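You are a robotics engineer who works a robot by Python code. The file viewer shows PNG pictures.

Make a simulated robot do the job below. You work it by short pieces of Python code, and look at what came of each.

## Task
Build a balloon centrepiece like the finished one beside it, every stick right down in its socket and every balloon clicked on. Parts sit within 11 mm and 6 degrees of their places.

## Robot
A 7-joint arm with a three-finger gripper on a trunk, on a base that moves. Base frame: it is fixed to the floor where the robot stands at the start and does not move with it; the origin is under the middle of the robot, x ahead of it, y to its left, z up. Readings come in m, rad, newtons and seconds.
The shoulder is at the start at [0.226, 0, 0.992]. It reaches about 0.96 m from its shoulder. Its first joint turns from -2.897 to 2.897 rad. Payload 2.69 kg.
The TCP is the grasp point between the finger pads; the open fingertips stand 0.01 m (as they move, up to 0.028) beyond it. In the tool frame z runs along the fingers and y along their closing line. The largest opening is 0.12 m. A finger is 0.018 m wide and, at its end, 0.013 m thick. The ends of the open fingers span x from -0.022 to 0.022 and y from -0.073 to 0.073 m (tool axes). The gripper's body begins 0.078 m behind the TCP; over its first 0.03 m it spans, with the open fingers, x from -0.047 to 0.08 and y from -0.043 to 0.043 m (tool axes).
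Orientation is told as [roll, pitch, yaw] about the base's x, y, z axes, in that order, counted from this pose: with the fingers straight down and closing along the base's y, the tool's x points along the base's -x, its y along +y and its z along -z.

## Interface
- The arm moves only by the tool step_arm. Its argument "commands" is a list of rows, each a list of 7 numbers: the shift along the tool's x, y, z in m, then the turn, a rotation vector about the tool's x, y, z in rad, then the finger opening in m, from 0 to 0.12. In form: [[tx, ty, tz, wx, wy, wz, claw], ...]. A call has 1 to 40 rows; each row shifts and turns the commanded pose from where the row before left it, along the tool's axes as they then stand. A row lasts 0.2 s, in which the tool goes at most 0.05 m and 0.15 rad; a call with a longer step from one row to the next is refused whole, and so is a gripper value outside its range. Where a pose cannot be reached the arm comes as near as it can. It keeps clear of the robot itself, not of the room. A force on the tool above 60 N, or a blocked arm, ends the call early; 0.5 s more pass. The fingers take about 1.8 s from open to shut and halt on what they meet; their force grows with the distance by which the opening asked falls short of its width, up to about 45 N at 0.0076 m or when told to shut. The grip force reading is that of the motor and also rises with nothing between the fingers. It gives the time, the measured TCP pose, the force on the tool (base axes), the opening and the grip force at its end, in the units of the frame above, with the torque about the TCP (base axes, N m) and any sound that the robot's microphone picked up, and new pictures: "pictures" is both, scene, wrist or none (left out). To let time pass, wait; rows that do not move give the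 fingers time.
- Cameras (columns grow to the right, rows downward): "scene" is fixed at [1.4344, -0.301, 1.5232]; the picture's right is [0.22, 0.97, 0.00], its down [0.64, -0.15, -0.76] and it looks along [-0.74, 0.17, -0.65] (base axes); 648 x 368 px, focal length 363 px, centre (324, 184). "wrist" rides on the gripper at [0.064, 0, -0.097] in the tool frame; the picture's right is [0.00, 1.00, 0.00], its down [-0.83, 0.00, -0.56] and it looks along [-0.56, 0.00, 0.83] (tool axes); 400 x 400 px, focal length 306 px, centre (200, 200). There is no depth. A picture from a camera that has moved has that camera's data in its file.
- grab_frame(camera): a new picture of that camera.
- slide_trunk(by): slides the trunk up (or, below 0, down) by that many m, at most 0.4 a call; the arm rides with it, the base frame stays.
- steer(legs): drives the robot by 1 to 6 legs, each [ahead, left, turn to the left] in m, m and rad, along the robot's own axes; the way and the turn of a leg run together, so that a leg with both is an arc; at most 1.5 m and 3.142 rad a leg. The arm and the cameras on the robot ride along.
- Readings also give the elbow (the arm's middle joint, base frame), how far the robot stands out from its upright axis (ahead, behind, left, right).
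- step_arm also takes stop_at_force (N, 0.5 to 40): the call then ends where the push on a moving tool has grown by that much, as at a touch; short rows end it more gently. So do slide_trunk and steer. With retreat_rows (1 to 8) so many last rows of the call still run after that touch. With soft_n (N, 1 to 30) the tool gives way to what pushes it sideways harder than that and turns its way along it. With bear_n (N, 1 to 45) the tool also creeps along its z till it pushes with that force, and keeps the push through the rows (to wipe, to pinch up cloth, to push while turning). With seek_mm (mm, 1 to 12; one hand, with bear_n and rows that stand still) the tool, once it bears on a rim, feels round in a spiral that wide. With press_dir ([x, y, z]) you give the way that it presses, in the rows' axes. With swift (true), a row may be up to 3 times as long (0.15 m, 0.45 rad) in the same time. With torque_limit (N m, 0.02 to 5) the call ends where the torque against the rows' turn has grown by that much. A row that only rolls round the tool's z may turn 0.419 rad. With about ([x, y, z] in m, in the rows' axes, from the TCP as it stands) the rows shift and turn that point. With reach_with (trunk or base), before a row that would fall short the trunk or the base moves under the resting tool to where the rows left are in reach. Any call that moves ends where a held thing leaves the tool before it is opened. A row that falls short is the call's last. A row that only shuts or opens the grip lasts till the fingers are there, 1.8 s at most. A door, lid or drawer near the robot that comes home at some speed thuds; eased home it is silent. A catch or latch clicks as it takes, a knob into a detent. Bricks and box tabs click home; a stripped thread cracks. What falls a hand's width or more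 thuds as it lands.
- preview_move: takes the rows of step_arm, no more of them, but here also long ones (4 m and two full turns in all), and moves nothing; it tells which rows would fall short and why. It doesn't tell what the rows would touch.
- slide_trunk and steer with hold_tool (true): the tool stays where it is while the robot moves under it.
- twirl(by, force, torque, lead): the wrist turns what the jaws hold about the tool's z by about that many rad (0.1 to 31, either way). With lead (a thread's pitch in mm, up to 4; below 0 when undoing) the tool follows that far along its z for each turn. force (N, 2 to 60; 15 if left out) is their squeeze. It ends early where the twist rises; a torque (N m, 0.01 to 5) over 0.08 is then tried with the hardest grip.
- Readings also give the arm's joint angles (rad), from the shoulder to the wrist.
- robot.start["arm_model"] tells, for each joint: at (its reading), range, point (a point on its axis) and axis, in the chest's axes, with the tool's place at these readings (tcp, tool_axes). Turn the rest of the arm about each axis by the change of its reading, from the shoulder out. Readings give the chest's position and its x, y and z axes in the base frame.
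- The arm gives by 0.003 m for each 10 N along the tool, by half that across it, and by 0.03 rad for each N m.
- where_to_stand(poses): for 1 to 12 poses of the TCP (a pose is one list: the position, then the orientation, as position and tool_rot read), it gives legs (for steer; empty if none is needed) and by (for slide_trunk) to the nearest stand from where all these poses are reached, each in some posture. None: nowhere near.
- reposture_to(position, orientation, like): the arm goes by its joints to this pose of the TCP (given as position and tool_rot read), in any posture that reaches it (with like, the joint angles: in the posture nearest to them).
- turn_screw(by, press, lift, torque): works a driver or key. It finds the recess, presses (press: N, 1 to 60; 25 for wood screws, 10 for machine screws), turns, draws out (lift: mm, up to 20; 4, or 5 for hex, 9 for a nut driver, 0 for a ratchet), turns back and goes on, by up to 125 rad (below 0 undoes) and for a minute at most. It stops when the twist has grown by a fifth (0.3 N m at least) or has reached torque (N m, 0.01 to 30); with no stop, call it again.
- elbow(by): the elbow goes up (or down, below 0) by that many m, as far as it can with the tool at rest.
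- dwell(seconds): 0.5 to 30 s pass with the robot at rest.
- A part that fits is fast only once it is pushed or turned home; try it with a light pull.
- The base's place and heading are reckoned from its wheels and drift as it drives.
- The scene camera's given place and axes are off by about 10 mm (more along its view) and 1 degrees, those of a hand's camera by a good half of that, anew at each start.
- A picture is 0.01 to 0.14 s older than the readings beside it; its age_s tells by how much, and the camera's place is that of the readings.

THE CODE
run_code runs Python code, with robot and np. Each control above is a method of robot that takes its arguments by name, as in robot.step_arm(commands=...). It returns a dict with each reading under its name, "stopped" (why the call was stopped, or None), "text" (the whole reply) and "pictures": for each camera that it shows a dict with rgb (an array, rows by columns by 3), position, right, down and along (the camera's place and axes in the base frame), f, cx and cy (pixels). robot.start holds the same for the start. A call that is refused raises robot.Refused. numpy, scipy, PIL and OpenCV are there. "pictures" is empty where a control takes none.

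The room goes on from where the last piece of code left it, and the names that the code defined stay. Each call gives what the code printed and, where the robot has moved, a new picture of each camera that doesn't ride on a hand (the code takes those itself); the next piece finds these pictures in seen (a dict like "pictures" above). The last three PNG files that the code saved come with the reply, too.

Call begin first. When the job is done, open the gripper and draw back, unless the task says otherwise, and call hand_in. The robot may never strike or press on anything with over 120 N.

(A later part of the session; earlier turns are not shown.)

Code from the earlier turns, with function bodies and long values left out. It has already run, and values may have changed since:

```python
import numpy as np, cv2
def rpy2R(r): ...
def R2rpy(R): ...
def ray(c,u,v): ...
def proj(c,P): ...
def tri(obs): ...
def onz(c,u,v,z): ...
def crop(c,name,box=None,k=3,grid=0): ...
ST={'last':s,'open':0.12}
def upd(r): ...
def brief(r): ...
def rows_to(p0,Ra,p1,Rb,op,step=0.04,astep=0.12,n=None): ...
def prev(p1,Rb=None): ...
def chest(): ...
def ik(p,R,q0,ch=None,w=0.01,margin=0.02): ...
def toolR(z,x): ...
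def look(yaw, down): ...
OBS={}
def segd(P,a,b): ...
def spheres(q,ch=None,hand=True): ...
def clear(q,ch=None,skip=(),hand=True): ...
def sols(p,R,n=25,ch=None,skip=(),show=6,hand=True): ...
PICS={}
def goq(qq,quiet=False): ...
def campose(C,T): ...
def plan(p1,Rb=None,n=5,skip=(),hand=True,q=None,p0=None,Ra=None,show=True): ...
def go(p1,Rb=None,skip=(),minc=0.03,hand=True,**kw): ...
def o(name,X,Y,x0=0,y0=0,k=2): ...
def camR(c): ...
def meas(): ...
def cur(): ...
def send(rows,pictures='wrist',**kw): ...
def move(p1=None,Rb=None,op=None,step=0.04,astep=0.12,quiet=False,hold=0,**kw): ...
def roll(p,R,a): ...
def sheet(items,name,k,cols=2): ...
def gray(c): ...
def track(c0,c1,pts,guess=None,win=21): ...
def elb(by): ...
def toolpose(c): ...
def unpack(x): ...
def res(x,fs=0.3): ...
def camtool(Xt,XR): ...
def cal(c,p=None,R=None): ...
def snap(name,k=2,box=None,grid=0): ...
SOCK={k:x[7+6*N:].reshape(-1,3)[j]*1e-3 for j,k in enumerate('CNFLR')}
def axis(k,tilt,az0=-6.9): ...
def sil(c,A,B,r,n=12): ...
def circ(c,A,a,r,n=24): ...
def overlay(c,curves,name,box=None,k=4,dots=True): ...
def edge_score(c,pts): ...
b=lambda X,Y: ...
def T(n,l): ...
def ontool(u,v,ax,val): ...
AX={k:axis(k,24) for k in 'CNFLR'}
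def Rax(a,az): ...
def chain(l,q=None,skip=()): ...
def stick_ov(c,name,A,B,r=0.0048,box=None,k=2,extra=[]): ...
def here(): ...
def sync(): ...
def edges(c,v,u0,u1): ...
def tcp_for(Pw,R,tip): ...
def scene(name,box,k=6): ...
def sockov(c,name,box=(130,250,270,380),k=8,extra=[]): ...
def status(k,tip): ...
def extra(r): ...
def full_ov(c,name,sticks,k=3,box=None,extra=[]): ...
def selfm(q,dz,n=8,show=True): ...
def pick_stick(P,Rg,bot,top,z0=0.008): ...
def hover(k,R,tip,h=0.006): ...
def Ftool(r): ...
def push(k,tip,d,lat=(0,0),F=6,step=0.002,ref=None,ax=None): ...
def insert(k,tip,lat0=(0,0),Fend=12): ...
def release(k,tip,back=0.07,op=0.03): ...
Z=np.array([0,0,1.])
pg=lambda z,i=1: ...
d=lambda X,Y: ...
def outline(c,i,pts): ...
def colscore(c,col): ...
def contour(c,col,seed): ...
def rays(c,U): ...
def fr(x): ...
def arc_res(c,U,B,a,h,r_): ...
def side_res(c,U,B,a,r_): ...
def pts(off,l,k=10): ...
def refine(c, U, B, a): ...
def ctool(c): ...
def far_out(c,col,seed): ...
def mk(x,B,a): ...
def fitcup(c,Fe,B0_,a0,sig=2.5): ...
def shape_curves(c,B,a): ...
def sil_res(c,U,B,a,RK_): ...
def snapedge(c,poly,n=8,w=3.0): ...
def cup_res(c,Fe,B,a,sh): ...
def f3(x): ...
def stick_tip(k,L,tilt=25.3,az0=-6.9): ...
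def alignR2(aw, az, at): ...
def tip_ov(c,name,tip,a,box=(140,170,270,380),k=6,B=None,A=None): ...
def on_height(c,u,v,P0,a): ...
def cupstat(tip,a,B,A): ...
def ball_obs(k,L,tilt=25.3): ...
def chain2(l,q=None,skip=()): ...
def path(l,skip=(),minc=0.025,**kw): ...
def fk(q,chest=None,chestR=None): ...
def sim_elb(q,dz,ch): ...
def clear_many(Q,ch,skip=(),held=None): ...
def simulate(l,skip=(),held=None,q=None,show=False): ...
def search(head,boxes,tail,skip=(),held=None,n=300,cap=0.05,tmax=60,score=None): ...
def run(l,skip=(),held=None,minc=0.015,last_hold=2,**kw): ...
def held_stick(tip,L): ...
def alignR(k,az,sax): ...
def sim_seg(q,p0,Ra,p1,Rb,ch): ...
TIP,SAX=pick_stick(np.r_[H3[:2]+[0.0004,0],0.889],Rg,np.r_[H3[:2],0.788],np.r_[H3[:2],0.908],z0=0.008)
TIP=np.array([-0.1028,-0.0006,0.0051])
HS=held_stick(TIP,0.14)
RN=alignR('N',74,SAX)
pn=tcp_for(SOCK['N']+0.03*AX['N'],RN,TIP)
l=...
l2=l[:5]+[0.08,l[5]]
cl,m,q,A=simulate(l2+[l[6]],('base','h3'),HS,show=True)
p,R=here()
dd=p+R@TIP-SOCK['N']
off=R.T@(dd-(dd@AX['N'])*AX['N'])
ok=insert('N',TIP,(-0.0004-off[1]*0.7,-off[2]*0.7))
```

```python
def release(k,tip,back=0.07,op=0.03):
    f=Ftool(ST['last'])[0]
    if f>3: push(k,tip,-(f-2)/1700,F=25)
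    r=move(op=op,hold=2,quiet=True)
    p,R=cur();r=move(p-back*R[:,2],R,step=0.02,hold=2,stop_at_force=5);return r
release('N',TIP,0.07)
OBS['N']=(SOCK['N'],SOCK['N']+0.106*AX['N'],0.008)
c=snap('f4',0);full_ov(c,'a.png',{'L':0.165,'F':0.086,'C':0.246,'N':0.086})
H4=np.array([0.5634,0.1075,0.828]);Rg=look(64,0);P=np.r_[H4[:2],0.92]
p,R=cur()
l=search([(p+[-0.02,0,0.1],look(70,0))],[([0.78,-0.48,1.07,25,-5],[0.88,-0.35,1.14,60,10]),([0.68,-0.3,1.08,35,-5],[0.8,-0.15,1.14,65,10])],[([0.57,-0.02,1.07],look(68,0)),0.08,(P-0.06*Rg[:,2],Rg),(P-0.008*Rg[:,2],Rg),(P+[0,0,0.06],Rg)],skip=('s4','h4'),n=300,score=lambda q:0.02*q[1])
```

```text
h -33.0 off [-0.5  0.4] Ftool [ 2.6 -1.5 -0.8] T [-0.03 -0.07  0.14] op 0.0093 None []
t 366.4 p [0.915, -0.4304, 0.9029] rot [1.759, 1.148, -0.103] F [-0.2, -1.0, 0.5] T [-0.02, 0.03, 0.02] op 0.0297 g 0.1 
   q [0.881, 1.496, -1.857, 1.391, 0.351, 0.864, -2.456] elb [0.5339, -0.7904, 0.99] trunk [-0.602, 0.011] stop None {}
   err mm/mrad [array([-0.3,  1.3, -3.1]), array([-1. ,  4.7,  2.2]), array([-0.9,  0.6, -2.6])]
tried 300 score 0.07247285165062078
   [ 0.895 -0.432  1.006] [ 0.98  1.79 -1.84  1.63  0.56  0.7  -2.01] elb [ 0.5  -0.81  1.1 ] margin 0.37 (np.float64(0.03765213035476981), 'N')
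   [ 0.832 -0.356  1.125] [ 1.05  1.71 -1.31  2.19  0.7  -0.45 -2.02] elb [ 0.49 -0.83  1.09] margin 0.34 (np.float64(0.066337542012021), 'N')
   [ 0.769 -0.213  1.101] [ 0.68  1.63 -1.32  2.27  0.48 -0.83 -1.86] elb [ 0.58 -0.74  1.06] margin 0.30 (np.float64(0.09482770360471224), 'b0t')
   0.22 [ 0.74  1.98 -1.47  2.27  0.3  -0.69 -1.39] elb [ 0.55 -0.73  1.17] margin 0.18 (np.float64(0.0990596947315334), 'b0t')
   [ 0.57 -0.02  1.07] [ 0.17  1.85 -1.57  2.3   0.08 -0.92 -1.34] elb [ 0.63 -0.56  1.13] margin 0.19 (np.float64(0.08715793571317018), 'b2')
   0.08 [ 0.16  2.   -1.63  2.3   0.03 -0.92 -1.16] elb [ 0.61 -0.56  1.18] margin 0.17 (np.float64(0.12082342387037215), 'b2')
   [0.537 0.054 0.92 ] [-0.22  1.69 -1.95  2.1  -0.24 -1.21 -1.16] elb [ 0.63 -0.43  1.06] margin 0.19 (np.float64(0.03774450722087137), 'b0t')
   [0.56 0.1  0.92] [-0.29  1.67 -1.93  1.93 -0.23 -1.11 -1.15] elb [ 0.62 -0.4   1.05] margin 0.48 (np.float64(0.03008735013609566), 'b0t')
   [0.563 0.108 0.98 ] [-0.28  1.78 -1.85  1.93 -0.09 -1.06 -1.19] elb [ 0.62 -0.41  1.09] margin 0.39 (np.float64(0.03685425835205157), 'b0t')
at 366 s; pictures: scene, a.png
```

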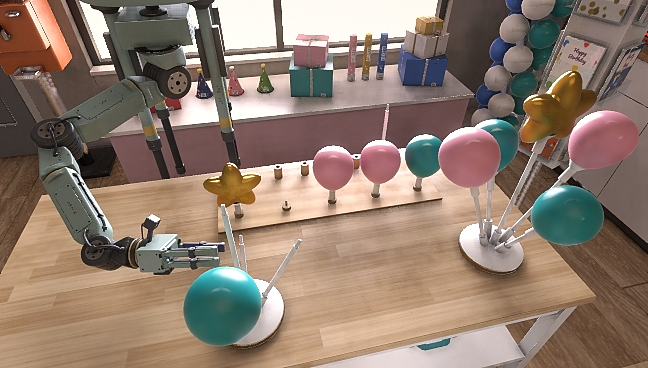

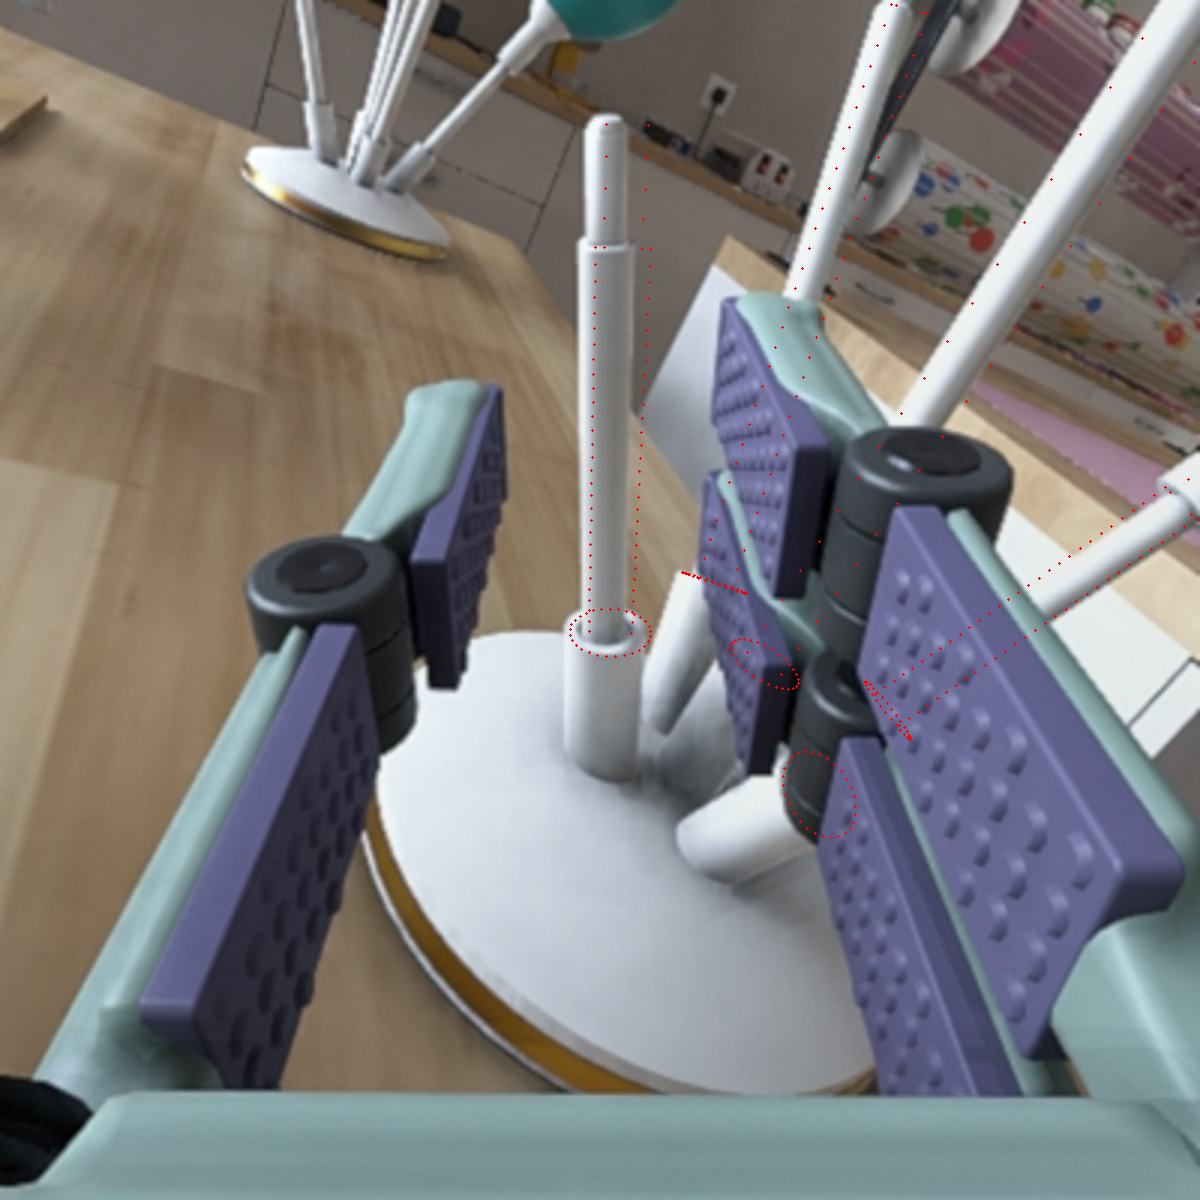

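```python
r=run(l[:-2],('s4','h4'))
c=snap('p0',0);stick_ov(c,'a.png',H4,np.r_[H4[:2],0.988],r=0.005,k=3,extra=[circ(c,H4,Z,0.013,40)]);
```

```text
0 cl 0.038 [0.979, 1.777, -1.85, 1.635, 0.555, 0.689, -2.028] elb [0.5056, -0.813, 1.0997] None []
1 cl 0.066 [1.045, 1.679, -1.325, 2.192, 0.691, -0.452, -2.044] elb [0.4867, -0.8307, 1.0836] None []
2 cl 0.095 [0.675, 1.599, -1.335, 2.283, 0.443, -0.841, -1.871] elb [0.5812, -0.7406, 1.0555] None []
elbow [0.745, 2.15, -1.569, 2.279, 0.126, -0.67, -1.091] [0.5255, -0.7195, 1.2313] None
4 cl 0.087 [0.164, 1.827, -1.585, 2.309, 0.047, -0.935, -1.344] elb [0.6355, -0.5592, 1.1244] None []
elbow [0.148, 2.084, -1.702, 2.309, -0.028, -0.927, -1.025] [0.5997, -0.5532, 1.207] None
6 cl 0.046 [-0.225, 1.655, -1.967, 2.082, -0.279, -1.204, -1.161] elb [0.6313, -0.4284, 1.0526] None []
at 377 s; pictures: scene, a.png
```

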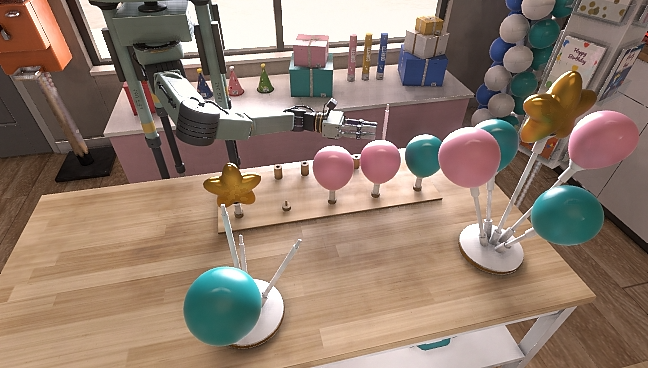

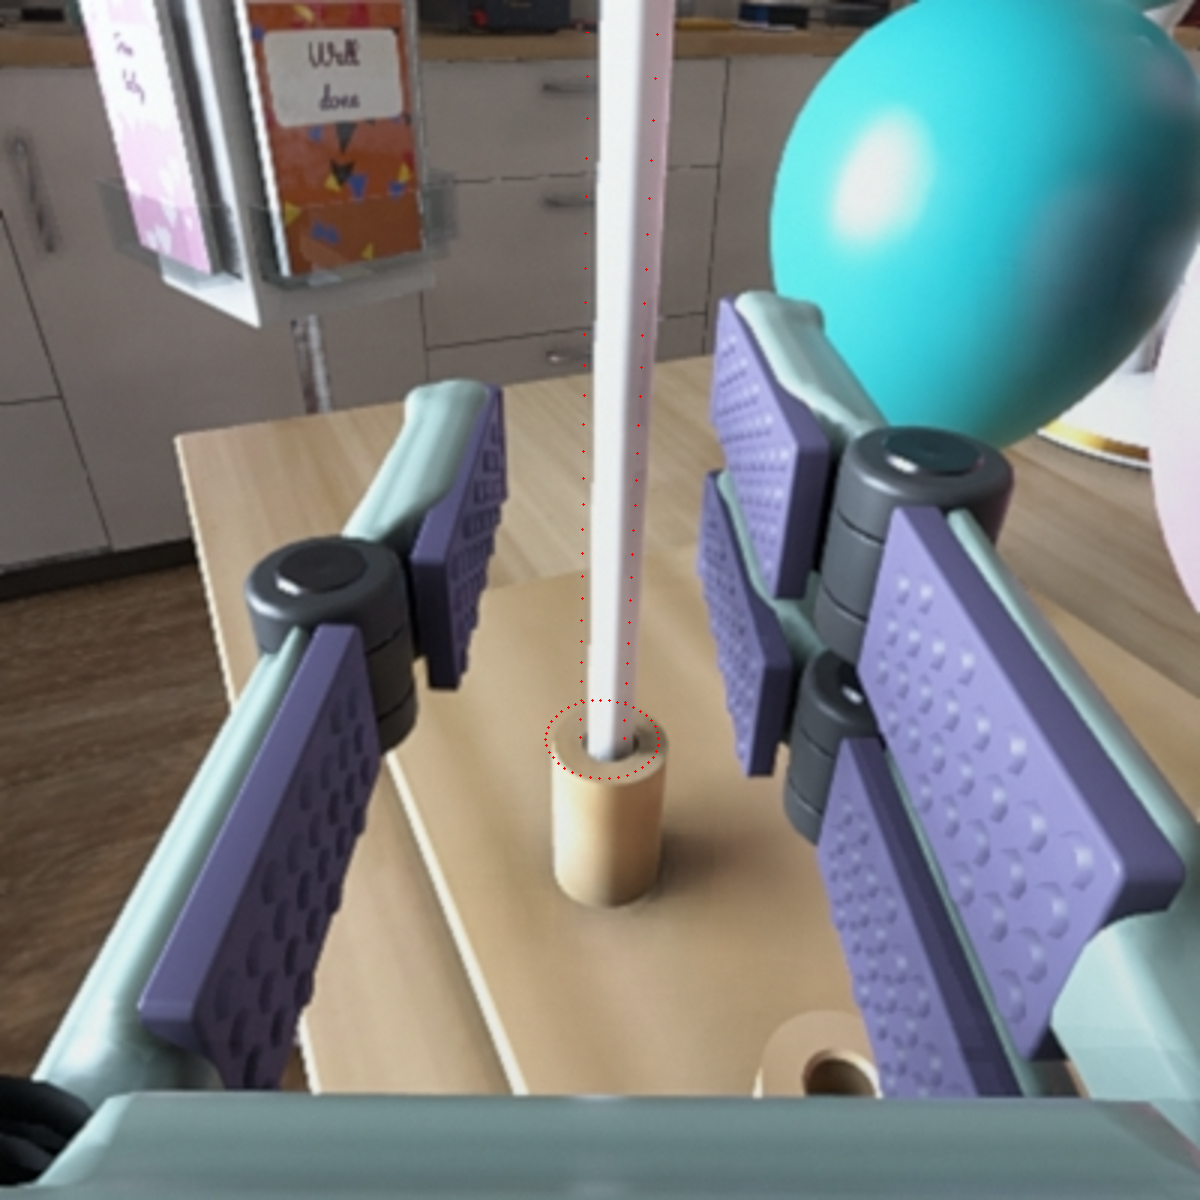

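```python
c=PICS['p0'];H4=onz(c,610/3,742/3,0.828);print(H4,c['tp'])
TIP,SAX=pick_stick(np.r_[H4[:2]+[0.0004,0],0.918],Rg,np.r_[H4[:2],0.788],np.r_[H4[:2],0.988],z0=0.010)
```

```text
[0.5643 0.1055 0.828 ] [0.5371 0.0555 0.9154]
stick in tool [-0.0019 -0.0028  0.0103]
0.0092 32.2 [0.0, 0.1, 0.5]
bottom [-0.1302  0.0006  0.0107] top [0.0698 0.0011 0.0105]
t 384.9 p [0.5593, 0.0946, 0.9794] rot [-1.126, 1.568, 3.127] F [-0.4, 1.1, -0.2] T [0.0, -0.02, -0.01] op 0.0092 g 31.2 
   q [-0.257, 1.759, -1.847, 1.977, -0.103, -1.094, -1.201] elb [0.6186, -0.415, 1.0926] trunk [-0.612, 0.001] stop None {}
   err mm/mrad [array([ 1.5, -3.1,  1.4]), array([ 0. ,  2.8, -5.6]), array([-0.3, -1.9,  2.1])]
at 385 s; pictures: scene, a.png, b.png
```

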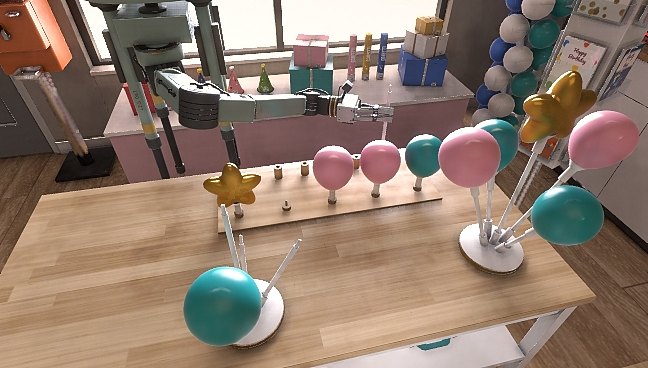

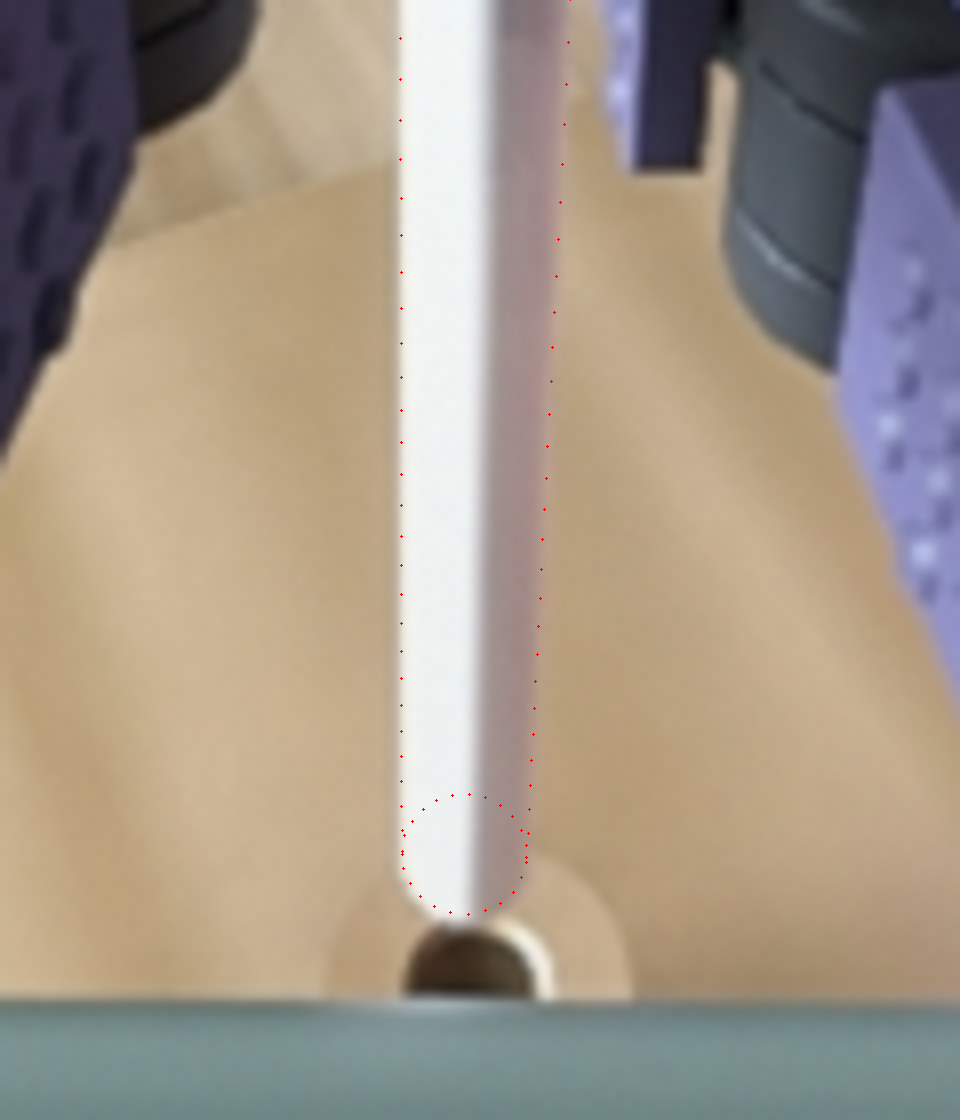

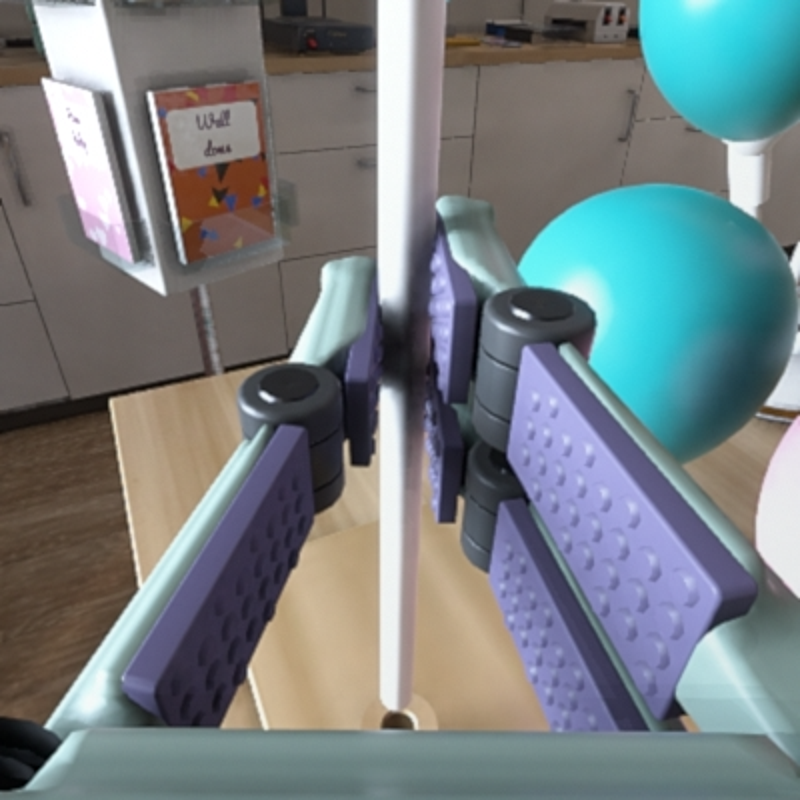

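```python
del OBS['s4']
TIP=np.array([-0.1302,-0.0002,0.0099]);HS=held_stick(TIP,0.22)
RR=alignR('R',24,SAX);p,R=cur()
pr=tcp_for(SOCK['R']+0.03*AX['R'],RR,TIP);print(pr,RR[:,2])
l=search([(p+[0.0,-0.02,0.07],R),([0.585,0.0,1.14],look(68,0))],[([0.64,-0.28,1.14,45,-5],[0.76,-0.12,1.18,75,10]),([0.80,-0.55,1.08,20,-5],[0.9,-0.4,1.16,60,10])],[(pr+0.02*AX['R']-0.04*RR[:,2],RR),0.1,(pr,RR),(pr-0.065*AX['R'],RR)],skip=('base','h4'),held=HS,n=400)
```

```text
[ 0.9855 -0.4778  0.9913] [0.8906 0.3969 0.2219]
tried 400 score 0.028040918829304116
   [0.558 0.078 1.048] [-0.18  1.89 -1.73  2.05  0.05 -1.06 -1.24] elb [ 0.62 -0.44  1.14] margin 0.27 (np.float64(0.06835621922101398), 'table')
   [0.585 0.    1.14 ] [ 0.17  1.97 -1.46  2.18  0.25 -0.82 -1.37] elb [ 0.61 -0.56  1.18] margin 0.18 (np.float64(0.07844318447759321), 'b3')
   [ 0.746 -0.218  1.173] [ 0.85  1.92 -1.33  2.22  0.29 -0.35 -1.44] elb [ 0.53 -0.77  1.16] margin 0.19 (np.float64(0.05239892898808351), 'b2')
   [ 0.819 -0.433  1.128] [ 1.29  1.84 -1.39  2.28  0.25 -0.35 -1.49] elb [ 0.41 -0.86  1.14] margin 0.25 (np.float64(0.08170767094443857), 'b0t')
   0.08 [ 1.32  1.99 -1.45  2.28 -0.11 -0.33 -1.04] elb [ 0.39 -0.84  1.18] margin 0.17 (np.float64(0.10812294903633426), 'b0t')
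   [ 0.949 -0.502  1.001] [ 1.11  1.2  -1.54  1.93 -0.57 -0.36 -1.04] elb [ 0.46 -0.82  0.91] margin 0.22 (np.float64(0.040795279248748886), 'table')
   0.1 [ 1.08  1.52 -1.76  1.93 -0.84 -0.57 -0.5 ] elb [ 0.48 -0.84  1.01] margin 0.64 (np.float64(0.040795279248748886), 'table')
   [ 0.985 -0.478  0.991] [ 0.96  1.49 -1.75  1.8  -0.86 -0.56 -0.5 ] elb [ 0.51 -0.81  1.  ] margin 0.66 (np.float64(0.03596384495347121), 'C')
   [ 0.989 -0.452  0.932] [ 0.9   1.37 -1.8   1.74 -0.98 -0.6  -0.49] elb [ 0.52 -0.79  0.95] margin 0.70 (np.float64(0.02148537654236279), 'C')
at 385 s; pictures: none, as the robot has not moved
```

```python
l2=l[:5]+[([0.90,-0.49,1.06],alignR('R',30,SAX)),0.12,l[5],0.06,l[7]]
cl,m,q,A=simulate(l2+[l[8]],('base','h4'),HS,show=True)
if cl>0.018 and m>0.1:
    r=run(l2,('base','h4'),HS)
    if r: hover('R',RR,TIP)
```

```text
[0.558 0.078 1.048] [-0.18  1.89 -1.73  2.05  0.05 -1.06 -1.24] elb [ 0.62 -0.44  1.14] margin 0.27 (np.float64(0.06835621922101398), 'table')
   [0.585 0.    1.14 ] [ 0.17  1.97 -1.46  2.18  0.25 -0.82 -1.37] elb [ 0.61 -0.56  1.18] margin 0.18 (np.float64(0.07844318447759321), 'b3')
   [ 0.746 -0.218  1.173] [ 0.85  1.92 -1.33  2.22  0.29 -0.35 -1.44] elb [ 0.53 -0.77  1.16] margin 0.19 (np.float64(0.05239892898808351), 'b2')
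   [ 0.819 -0.433  1.128] [ 1.29  1.84 -1.39  2.28  0.25 -0.35 -1.49] elb [ 0.41 -0.86  1.14] margin 0.25 (np.float64(0.08170767094443857), 'b0t')
   0.08 [ 1.32  1.99 -1.45  2.28 -0.11 -0.33 -1.04] elb [ 0.39 -0.84  1.18] margin 0.17 (np.float64(0.10812294903633426), 'b0t')
   [ 0.9  -0.49  1.06] [ 1.19  1.3  -1.5   2.07 -0.47 -0.31 -1.05] elb [ 0.44 -0.84  0.94] margin 0.24 (np.float64(0.0617399090469871), 'N')
   0.12 [ 1.17  1.66 -1.72  2.07 -0.88 -0.55 -0.37] elb [ 0.45 -0.85  1.06] margin 0.49 (np.float64(0.06172963731346998), 'N')
   [ 0.949 -0.502  1.001] [ 1.07  1.59 -1.81  1.93 -0.86 -0.62 -0.42] elb [ 0.48 -0.84  1.03] margin 0.51 (np.float64(0.06291757532347769), 'N')
   0.06 [ 1.01  1.78 -1.95  1.93 -0.88 -0.77 -0.22] elb [ 0.5  -0.82  1.1 ] margin 0.39 (np.float64(0.07086155858179898), 'C')
   [ 0.985 -0.478  0.991] [ 0.89  1.74 -1.96  1.8  -0.87 -0.76 -0.22] elb [ 0.53 -0.79  1.08] margin 0.40 (np.float64(0.035965528229468025), 'C')
   [ 0.989 -0.452  0.932] [ 0.81  1.63 -2.02  1.74 -0.93 -0.82 -0.25] elb [ 0.55 -0.78  1.04] margin 0.45 (np.float64(0.021525556635652466), 'C')
0 cl 0.068 [-0.178, 1.885, -1.738, 2.053, 0.051, -1.065, -1.239] elb [0.6193, -0.4444, 1.1445] None []
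1 cl 0.079 [0.162, 1.897, -1.415, 2.19, 0.295, -0.843, -1.482] elb [0.6237, -0.5585, 1.1547] None []
2 cl 0.054 [0.852, 1.876, -1.306, 2.218, 0.389, -0.368, -1.562] elb [0.528, -0.773, 1.1486] None []
3 cl 0.082 [1.304, 1.798, -1.365, 2.299, 0.347, -0.361, -1.613] elb [0.4031, -0.8632, 1.1225] None []
elbow [1.339, 1.988, -1.44, 2.3, -0.096, -0.339, -1.049] [0.3892, -0.8475, 1.1857] None
5 cl 0.062 [1.199, 1.281, -1.501, 2.08, -0.459, -0.307, -1.072] elb [0.4363, -0.8451, 0.936] None []
elbow [1.187, 1.62, -1.709, 2.08, -0.883, -0.536, -0.398] [0.4469, -0.8586, 1.0487] None
7 cl 0.063 [1.084, 1.552, -1.794, 1.939, -0.867, -0.607, -0.452] elb [0.4731, -0.841, 1.0257] None []
elbow [1.021, 1.751, -1.944, 1.939, -0.883, -0.768, -0.243] [0.4937, -0.8218, 1.0885] None
9 cl 0.036 [0.904, 1.733, -1.95, 1.813, -0.859, -0.756, -0.236] elb [0.5248, -0.7993, 1.077] None []
t 399.6 p [0.9862, -0.468, 0.9703] rot [-2.146, 1.149, 1.452] F [0.3, 0.3, 0.4] T [-0.01, 0.0, -0.01] op 0.0092 g 31.5 
   q [0.864, 1.688, -1.967, 1.782, -0.876, -0.775, -0.255] elb [0.5377, -0.7875, 1.061] trunk [-0.612, 0.001] stop None {}
   err mm/mrad [array([-0.4,  0.1,  1. ]), array([ 3.6,  0.7, -3.1]), array([ 0.5, -0.6,  1.9])]
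tip above mouth 7.4 mm, off (tool y,z) [-0.5  0.5] axis err mrad [-0.  -1.7 -2.6]
at 400 s; pictures: scene, i0.png, a.png, sc.png
```

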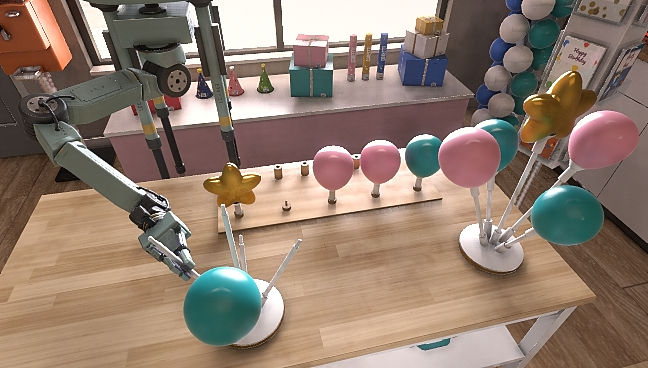

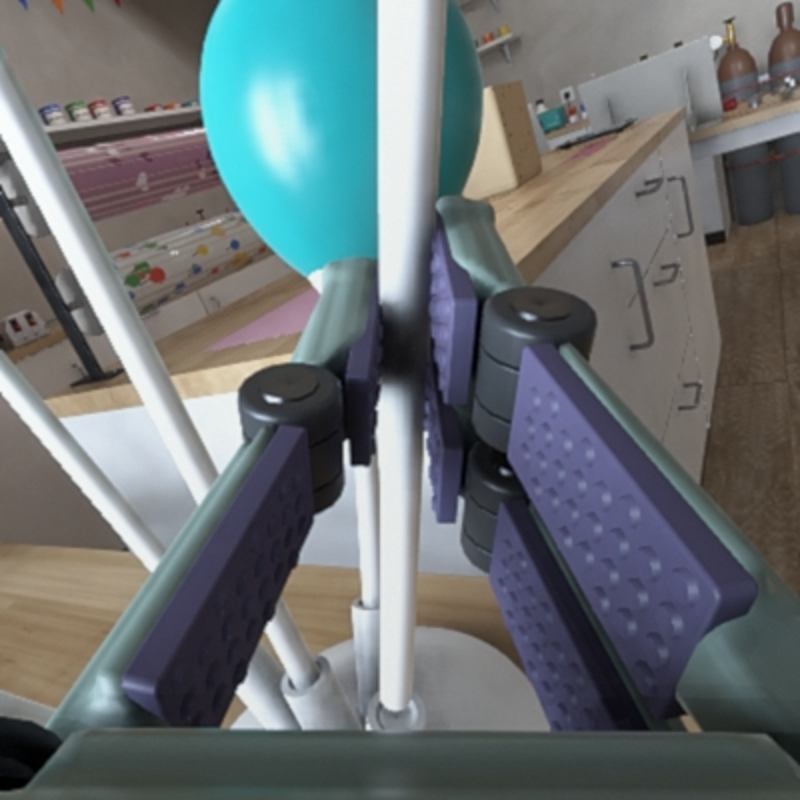

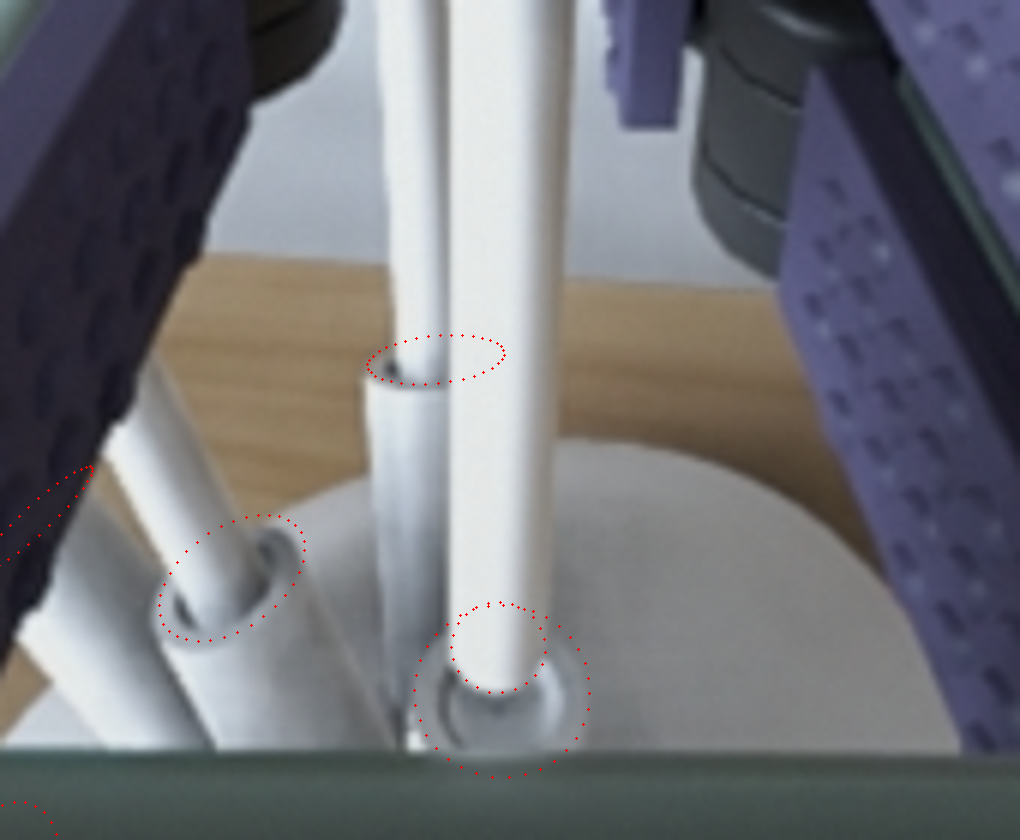

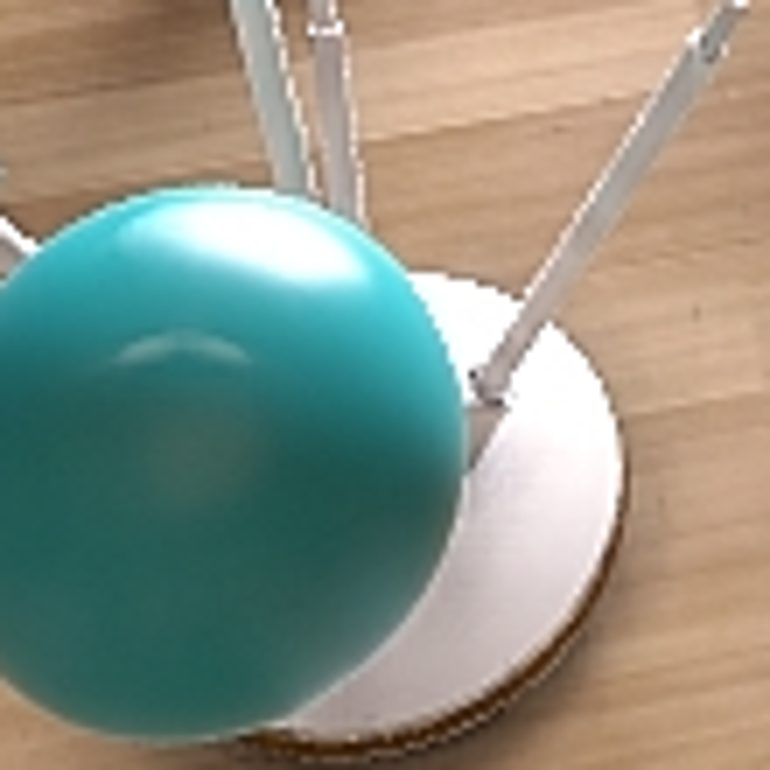

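```python
ok=insert('R',TIP,(0.0002,-0.0013));print(ok)
c=snap('i1',2)
if ok:
    release('R',TIP,0.08)
    OBS['R']=(SOCK['R'],SOCK['R']+0.186*axis('R',25),0.008)
    c=snap('f5',0);full_ov(c,'a.png',{'L':0.165,'F':0.086,'C':0.246,'N':0.086,'R':0.166})
```

```text
h 1.3 off [1.5 0.1] Ftool [-0.2 -0.1 -0.3] T [-0.02 -0.02  0.03] op 0.0092 None []
h -4.9 off [ 1.  -0.6] Ftool [ 0.8 -0.6 -1.2] T [ 0.02 -0.1   0.12] op 0.0092 None []
h -10.9 off [ 0.9 -1.1] Ftool [ 0.1 -1.5 -0.7] T [ 0.04 -0.06  0.16] op 0.0092 None []
h -17.0 off [1.3 0.1] Ftool [-0.2 -1.2 -0.3] T [ 0.01 -0.01  0.13] op 0.0092 None []
h -22.0 off [ 1.6 -0.6] Ftool [-0.1 -0.4 -0.1] T [-0.01 -0.06 -0.  ] op 0.0092 None []
h -29.1 off [ 0.9 -1. ] Ftool [-0.1 -0.2  0.1] T [0.   0.01 0.  ] op 0.0092 None []
h -31.7 off [ 0.9 -0.8] Ftool [ 0.1 -0.4 -0.1] T [-0.    0.01  0.02] op 0.0092 None []
h -32.3 off [ 0.7 -0.9] Ftool [ 4.3  0.2 -0.7] T [ 0.02 -0.02  0.02] op 0.0092 None []
h -32.4 off [ 0.7 -0.6] Ftool [10.8 -0.  -2.2] T [ 0.01 -0.18  0.05] op 0.0092 None []
h -32.8 off [1.8 0. ] Ftool [17.1 -0.8 -2.3] T [ 0.   -0.12  0.11] op 0.0092 None []
True
h -33.1 off [ 0.7 -0.3] Ftool [ 1.6 -0.5  1.4] T [0.02 0.15 0.03] op 0.0092 None []
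t 422.9 p [0.9195, -0.4854, 0.916] rot [-2.15, 1.151, 1.45] F [-0.1, -0.2, 0.0] T [-0.03, -0.01, 0.04] op 0.0301 g 0.0 
   q [0.984, 1.613, -2.079, 1.953, -1.0, -0.895, -0.295] elb [0.5047, -0.8246, 1.0312] trunk [-0.608, 0.005] stop None {}
   err mm/mrad [array([ 4.8, -1.6,  2.4]), array([ 1.4, -0.7, -1.4]), array([ 4.4, -0.9,  3.2])]
at 423 s; pictures: scene, i1.png, a.png
```

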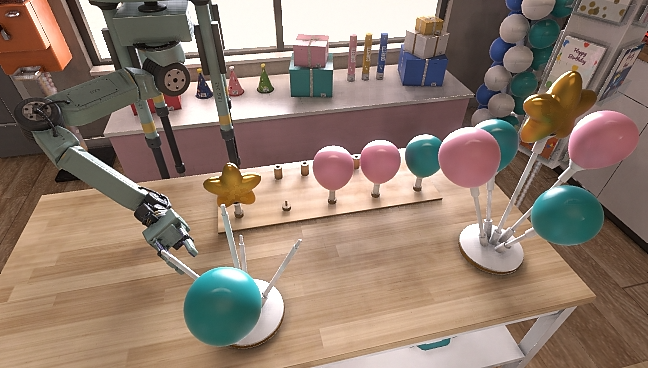

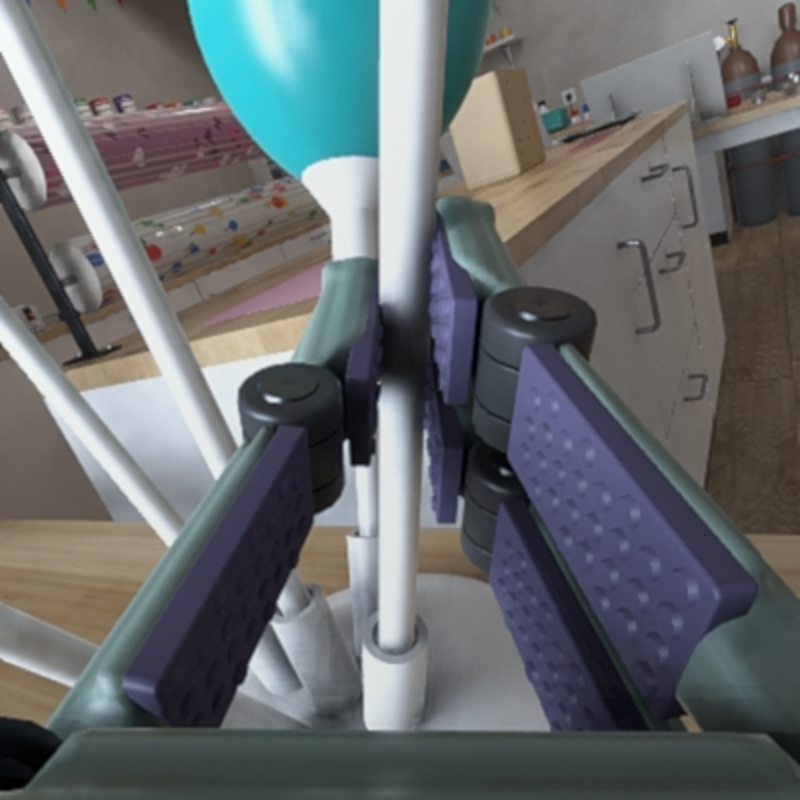

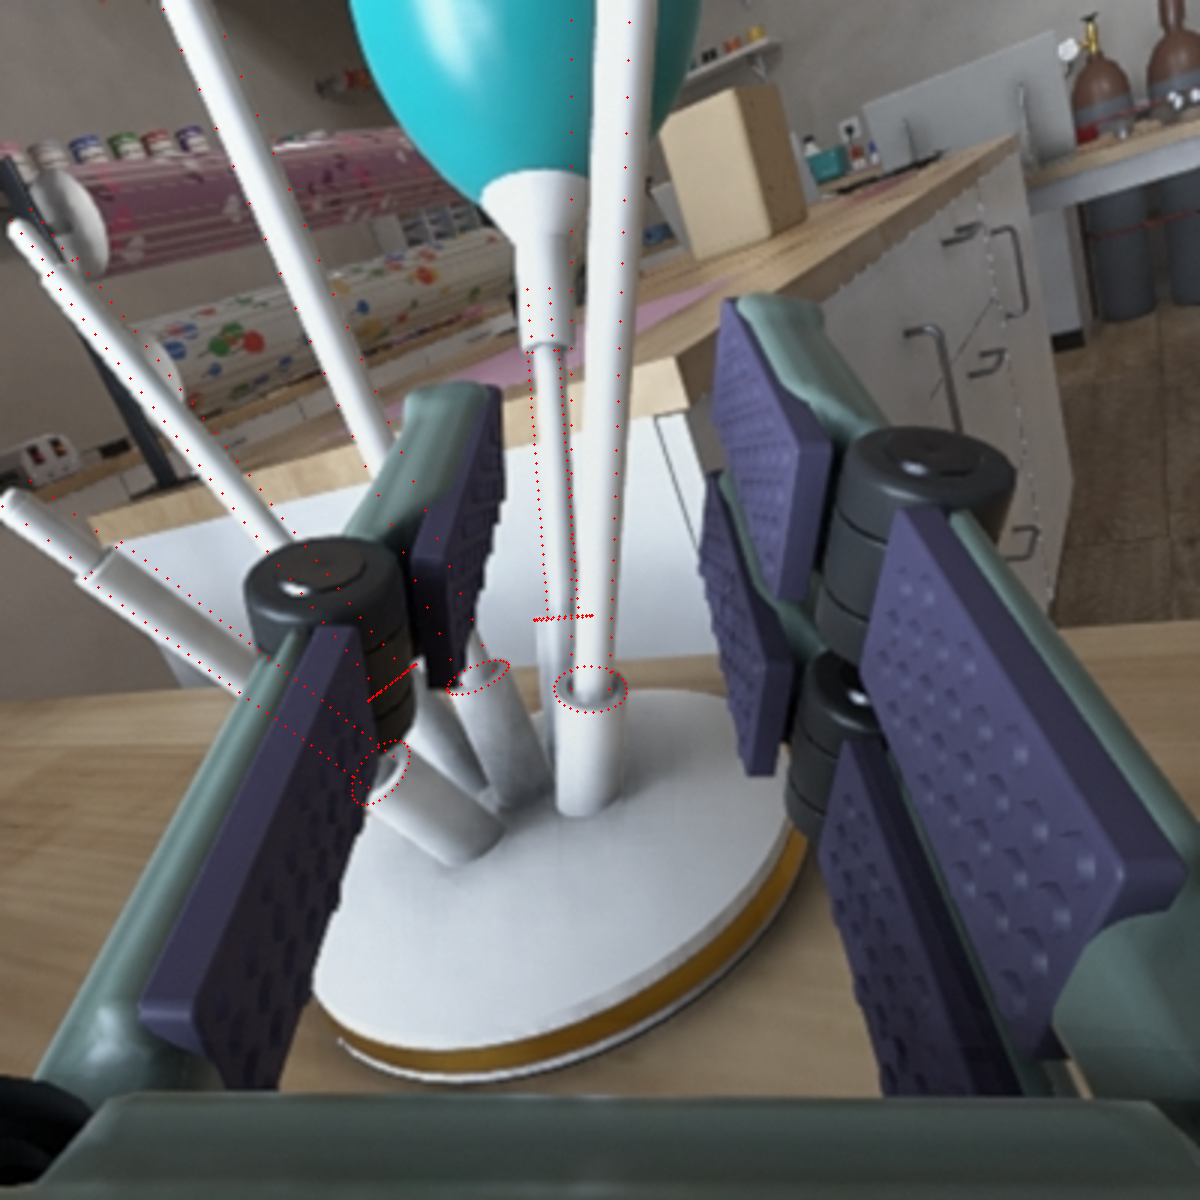

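```python
p,R=cur()
p1,R1=campose([0.84,-0.60,1.16],[1.0,-0.37,1.0]);p2,R2=campose([0.74,-0.33,1.18],[1.0,-0.37,1.0])
l=[(p+[-0.03,-0.02,0.07],look(30,0)),(p1,R1)]
cl,m,q,A=simulate(l+[(p2,R2)],show=True)
if cl>0.025 and m>0.08:
    r=run(l,op=0.10);snap('w1',3)
    r=run([(p2,R2)]);snap('w2',3)
```

```text
[ 0.885 -0.504  0.984] [ 1.14  1.98 -1.99  2.13 -0.85 -0.63 -0.47] elb [ 0.45 -0.83  1.17] margin 0.17 (np.float64(0.02785295817971306), 'table')
   [ 0.898 -0.517  1.103] [ 1.19  1.98 -1.8   1.76 -2.2  -0.61  0.94] elb [ 0.44 -0.83  1.17] margin 0.17 (np.float64(0.0675837942587918), 'R')
   [ 0.835 -0.345  1.115] [ 0.35  1.28 -1.17  2.17 -3.32  1.86  1.06] elb [ 0.62 -0.63  0.95] margin -0.46 (np.float64(0.028773351397137506), 'table')
at 423 s; pictures: none, as the robot has not moved
```

```python
r=run(l,op=0.08);snap('w1',3)
r=upd(robot.steer(legs=[[-0.09,0,0]]));brief(r);print(r['robot x, y, heading']);sync()
snap('w1b',0)
p2,R2=campose([0.72,-0.38,1.20],[1.0,-0.37,1.03]);print(p2,R2[:,2])
l=search([],[([0.75,-0.55,1.05,5,-15],[0.85,-0.42,1.16,45,0])],[(p2,R2)],n=80,score=lambda q:-0.02*abs(q[6]+1))
```

```text
0 cl 0.028 [1.15, 1.962, -1.969, 2.124, -0.848, -0.602, -0.48] elb [0.4462, -0.8328, 1.1614] None []
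1 cl 0.067 [1.073, 1.154, -1.044, 1.763, -1.051, 0.682, -0.728] elb [0.4652, -0.8162, 0.9094] None []
t 428.3 p [0.805, -0.5184, 1.1049] rot [3.105, 1.496, 0.928] F [0.1, -0.7, 0.5] T [0.0, -0.01, -0.01] op 0.08 g 0.1 
   q [1.073, 1.154, -1.045, 1.765, -1.052, 0.679, -0.726] elb [0.3812, -0.8188, 0.9076] trunk [-0.615, -0.002] stop None {}
[-0.0289, -0.529, -0.019]
[ 0.8199 -0.3764  1.1407] [0.9982 0.0357 0.048 ]
tried 80 score 0.04955444271259841
   [ 0.829 -0.449  1.106] [ 1.11  1.57 -1.51  1.91 -1.53 -0.11 -0.02] elb [ 0.38 -0.84  1.04] margin 0.59 (np.float64(0.06322926258743665), 'table')
   0.14 [ 1.07  1.98 -1.82  1.91 -1.38 -0.53  0.13] elb [ 0.38 -0.81  1.18] margin 0.18 (np.float64(0.13020643370983995), 'b0t')
   [ 0.82  -0.376  1.141] [ 0.7   1.97 -1.55  2.07  0.27 -1.31 -1.37] elb [ 0.47 -0.72  1.18] margin 0.15 (np.float64(0.10248997125169676), 'b0t')
at 428 s; pictures: scene, w1.png
```

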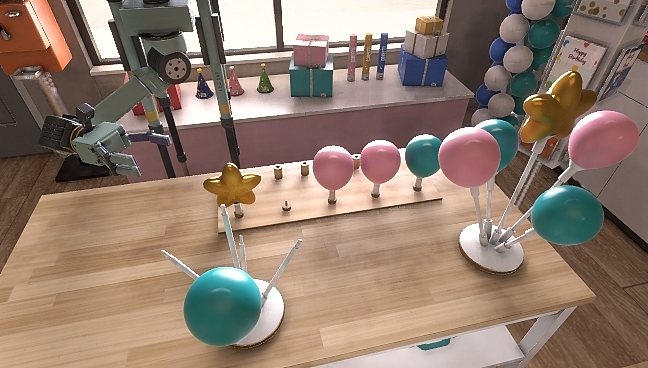

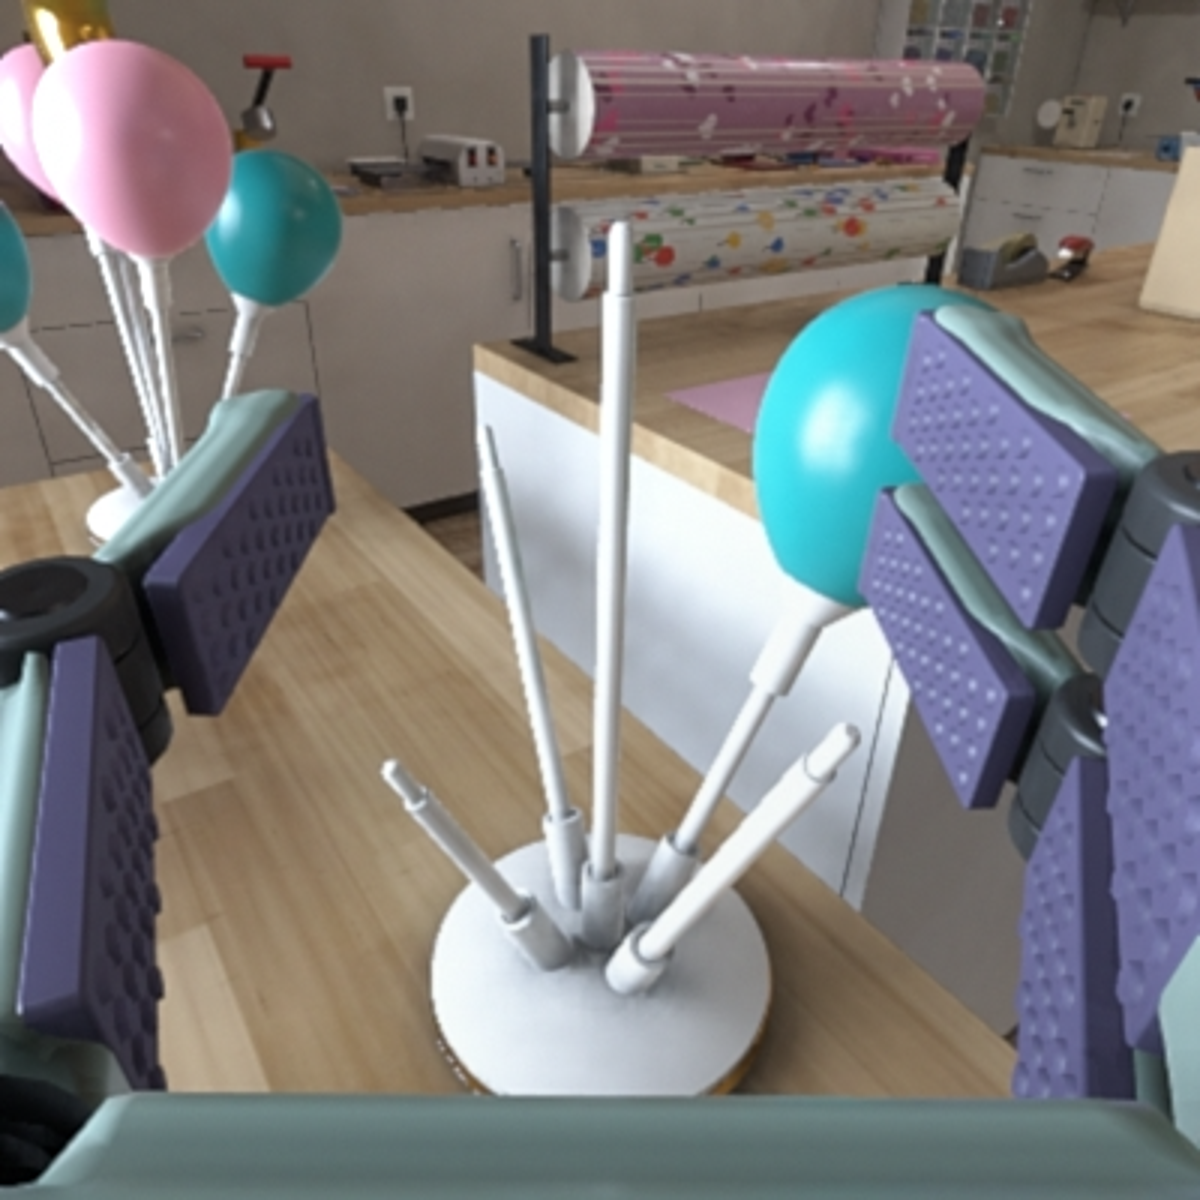

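```python
r=run(l);c=snap('w2',0);full_ov(c,'a.png',{})
```

```text
0 cl 0.063 [1.051, 1.33, -1.316, 1.904, -1.826, 0.141, 0.094] elb [0.392, -0.8248, 0.9568] None []
elbow [1.075, 1.438, -1.401, 1.904, -2.361, 0.04, 0.71] [0.3917, -0.835, 0.9956] None
HELD BACK at 2 -1 -0.31970667054912916 would fall short: row 5, 6, 7 (row 5: joint 5 at its end (1 is at the shoulder); short by 0.012 m and 0.105 rad; another posture of the arm reaches the last pose; with reach_with the robot looks for a place from which the rows are in reach)
at 431 s; pictures: scene, a.png
```

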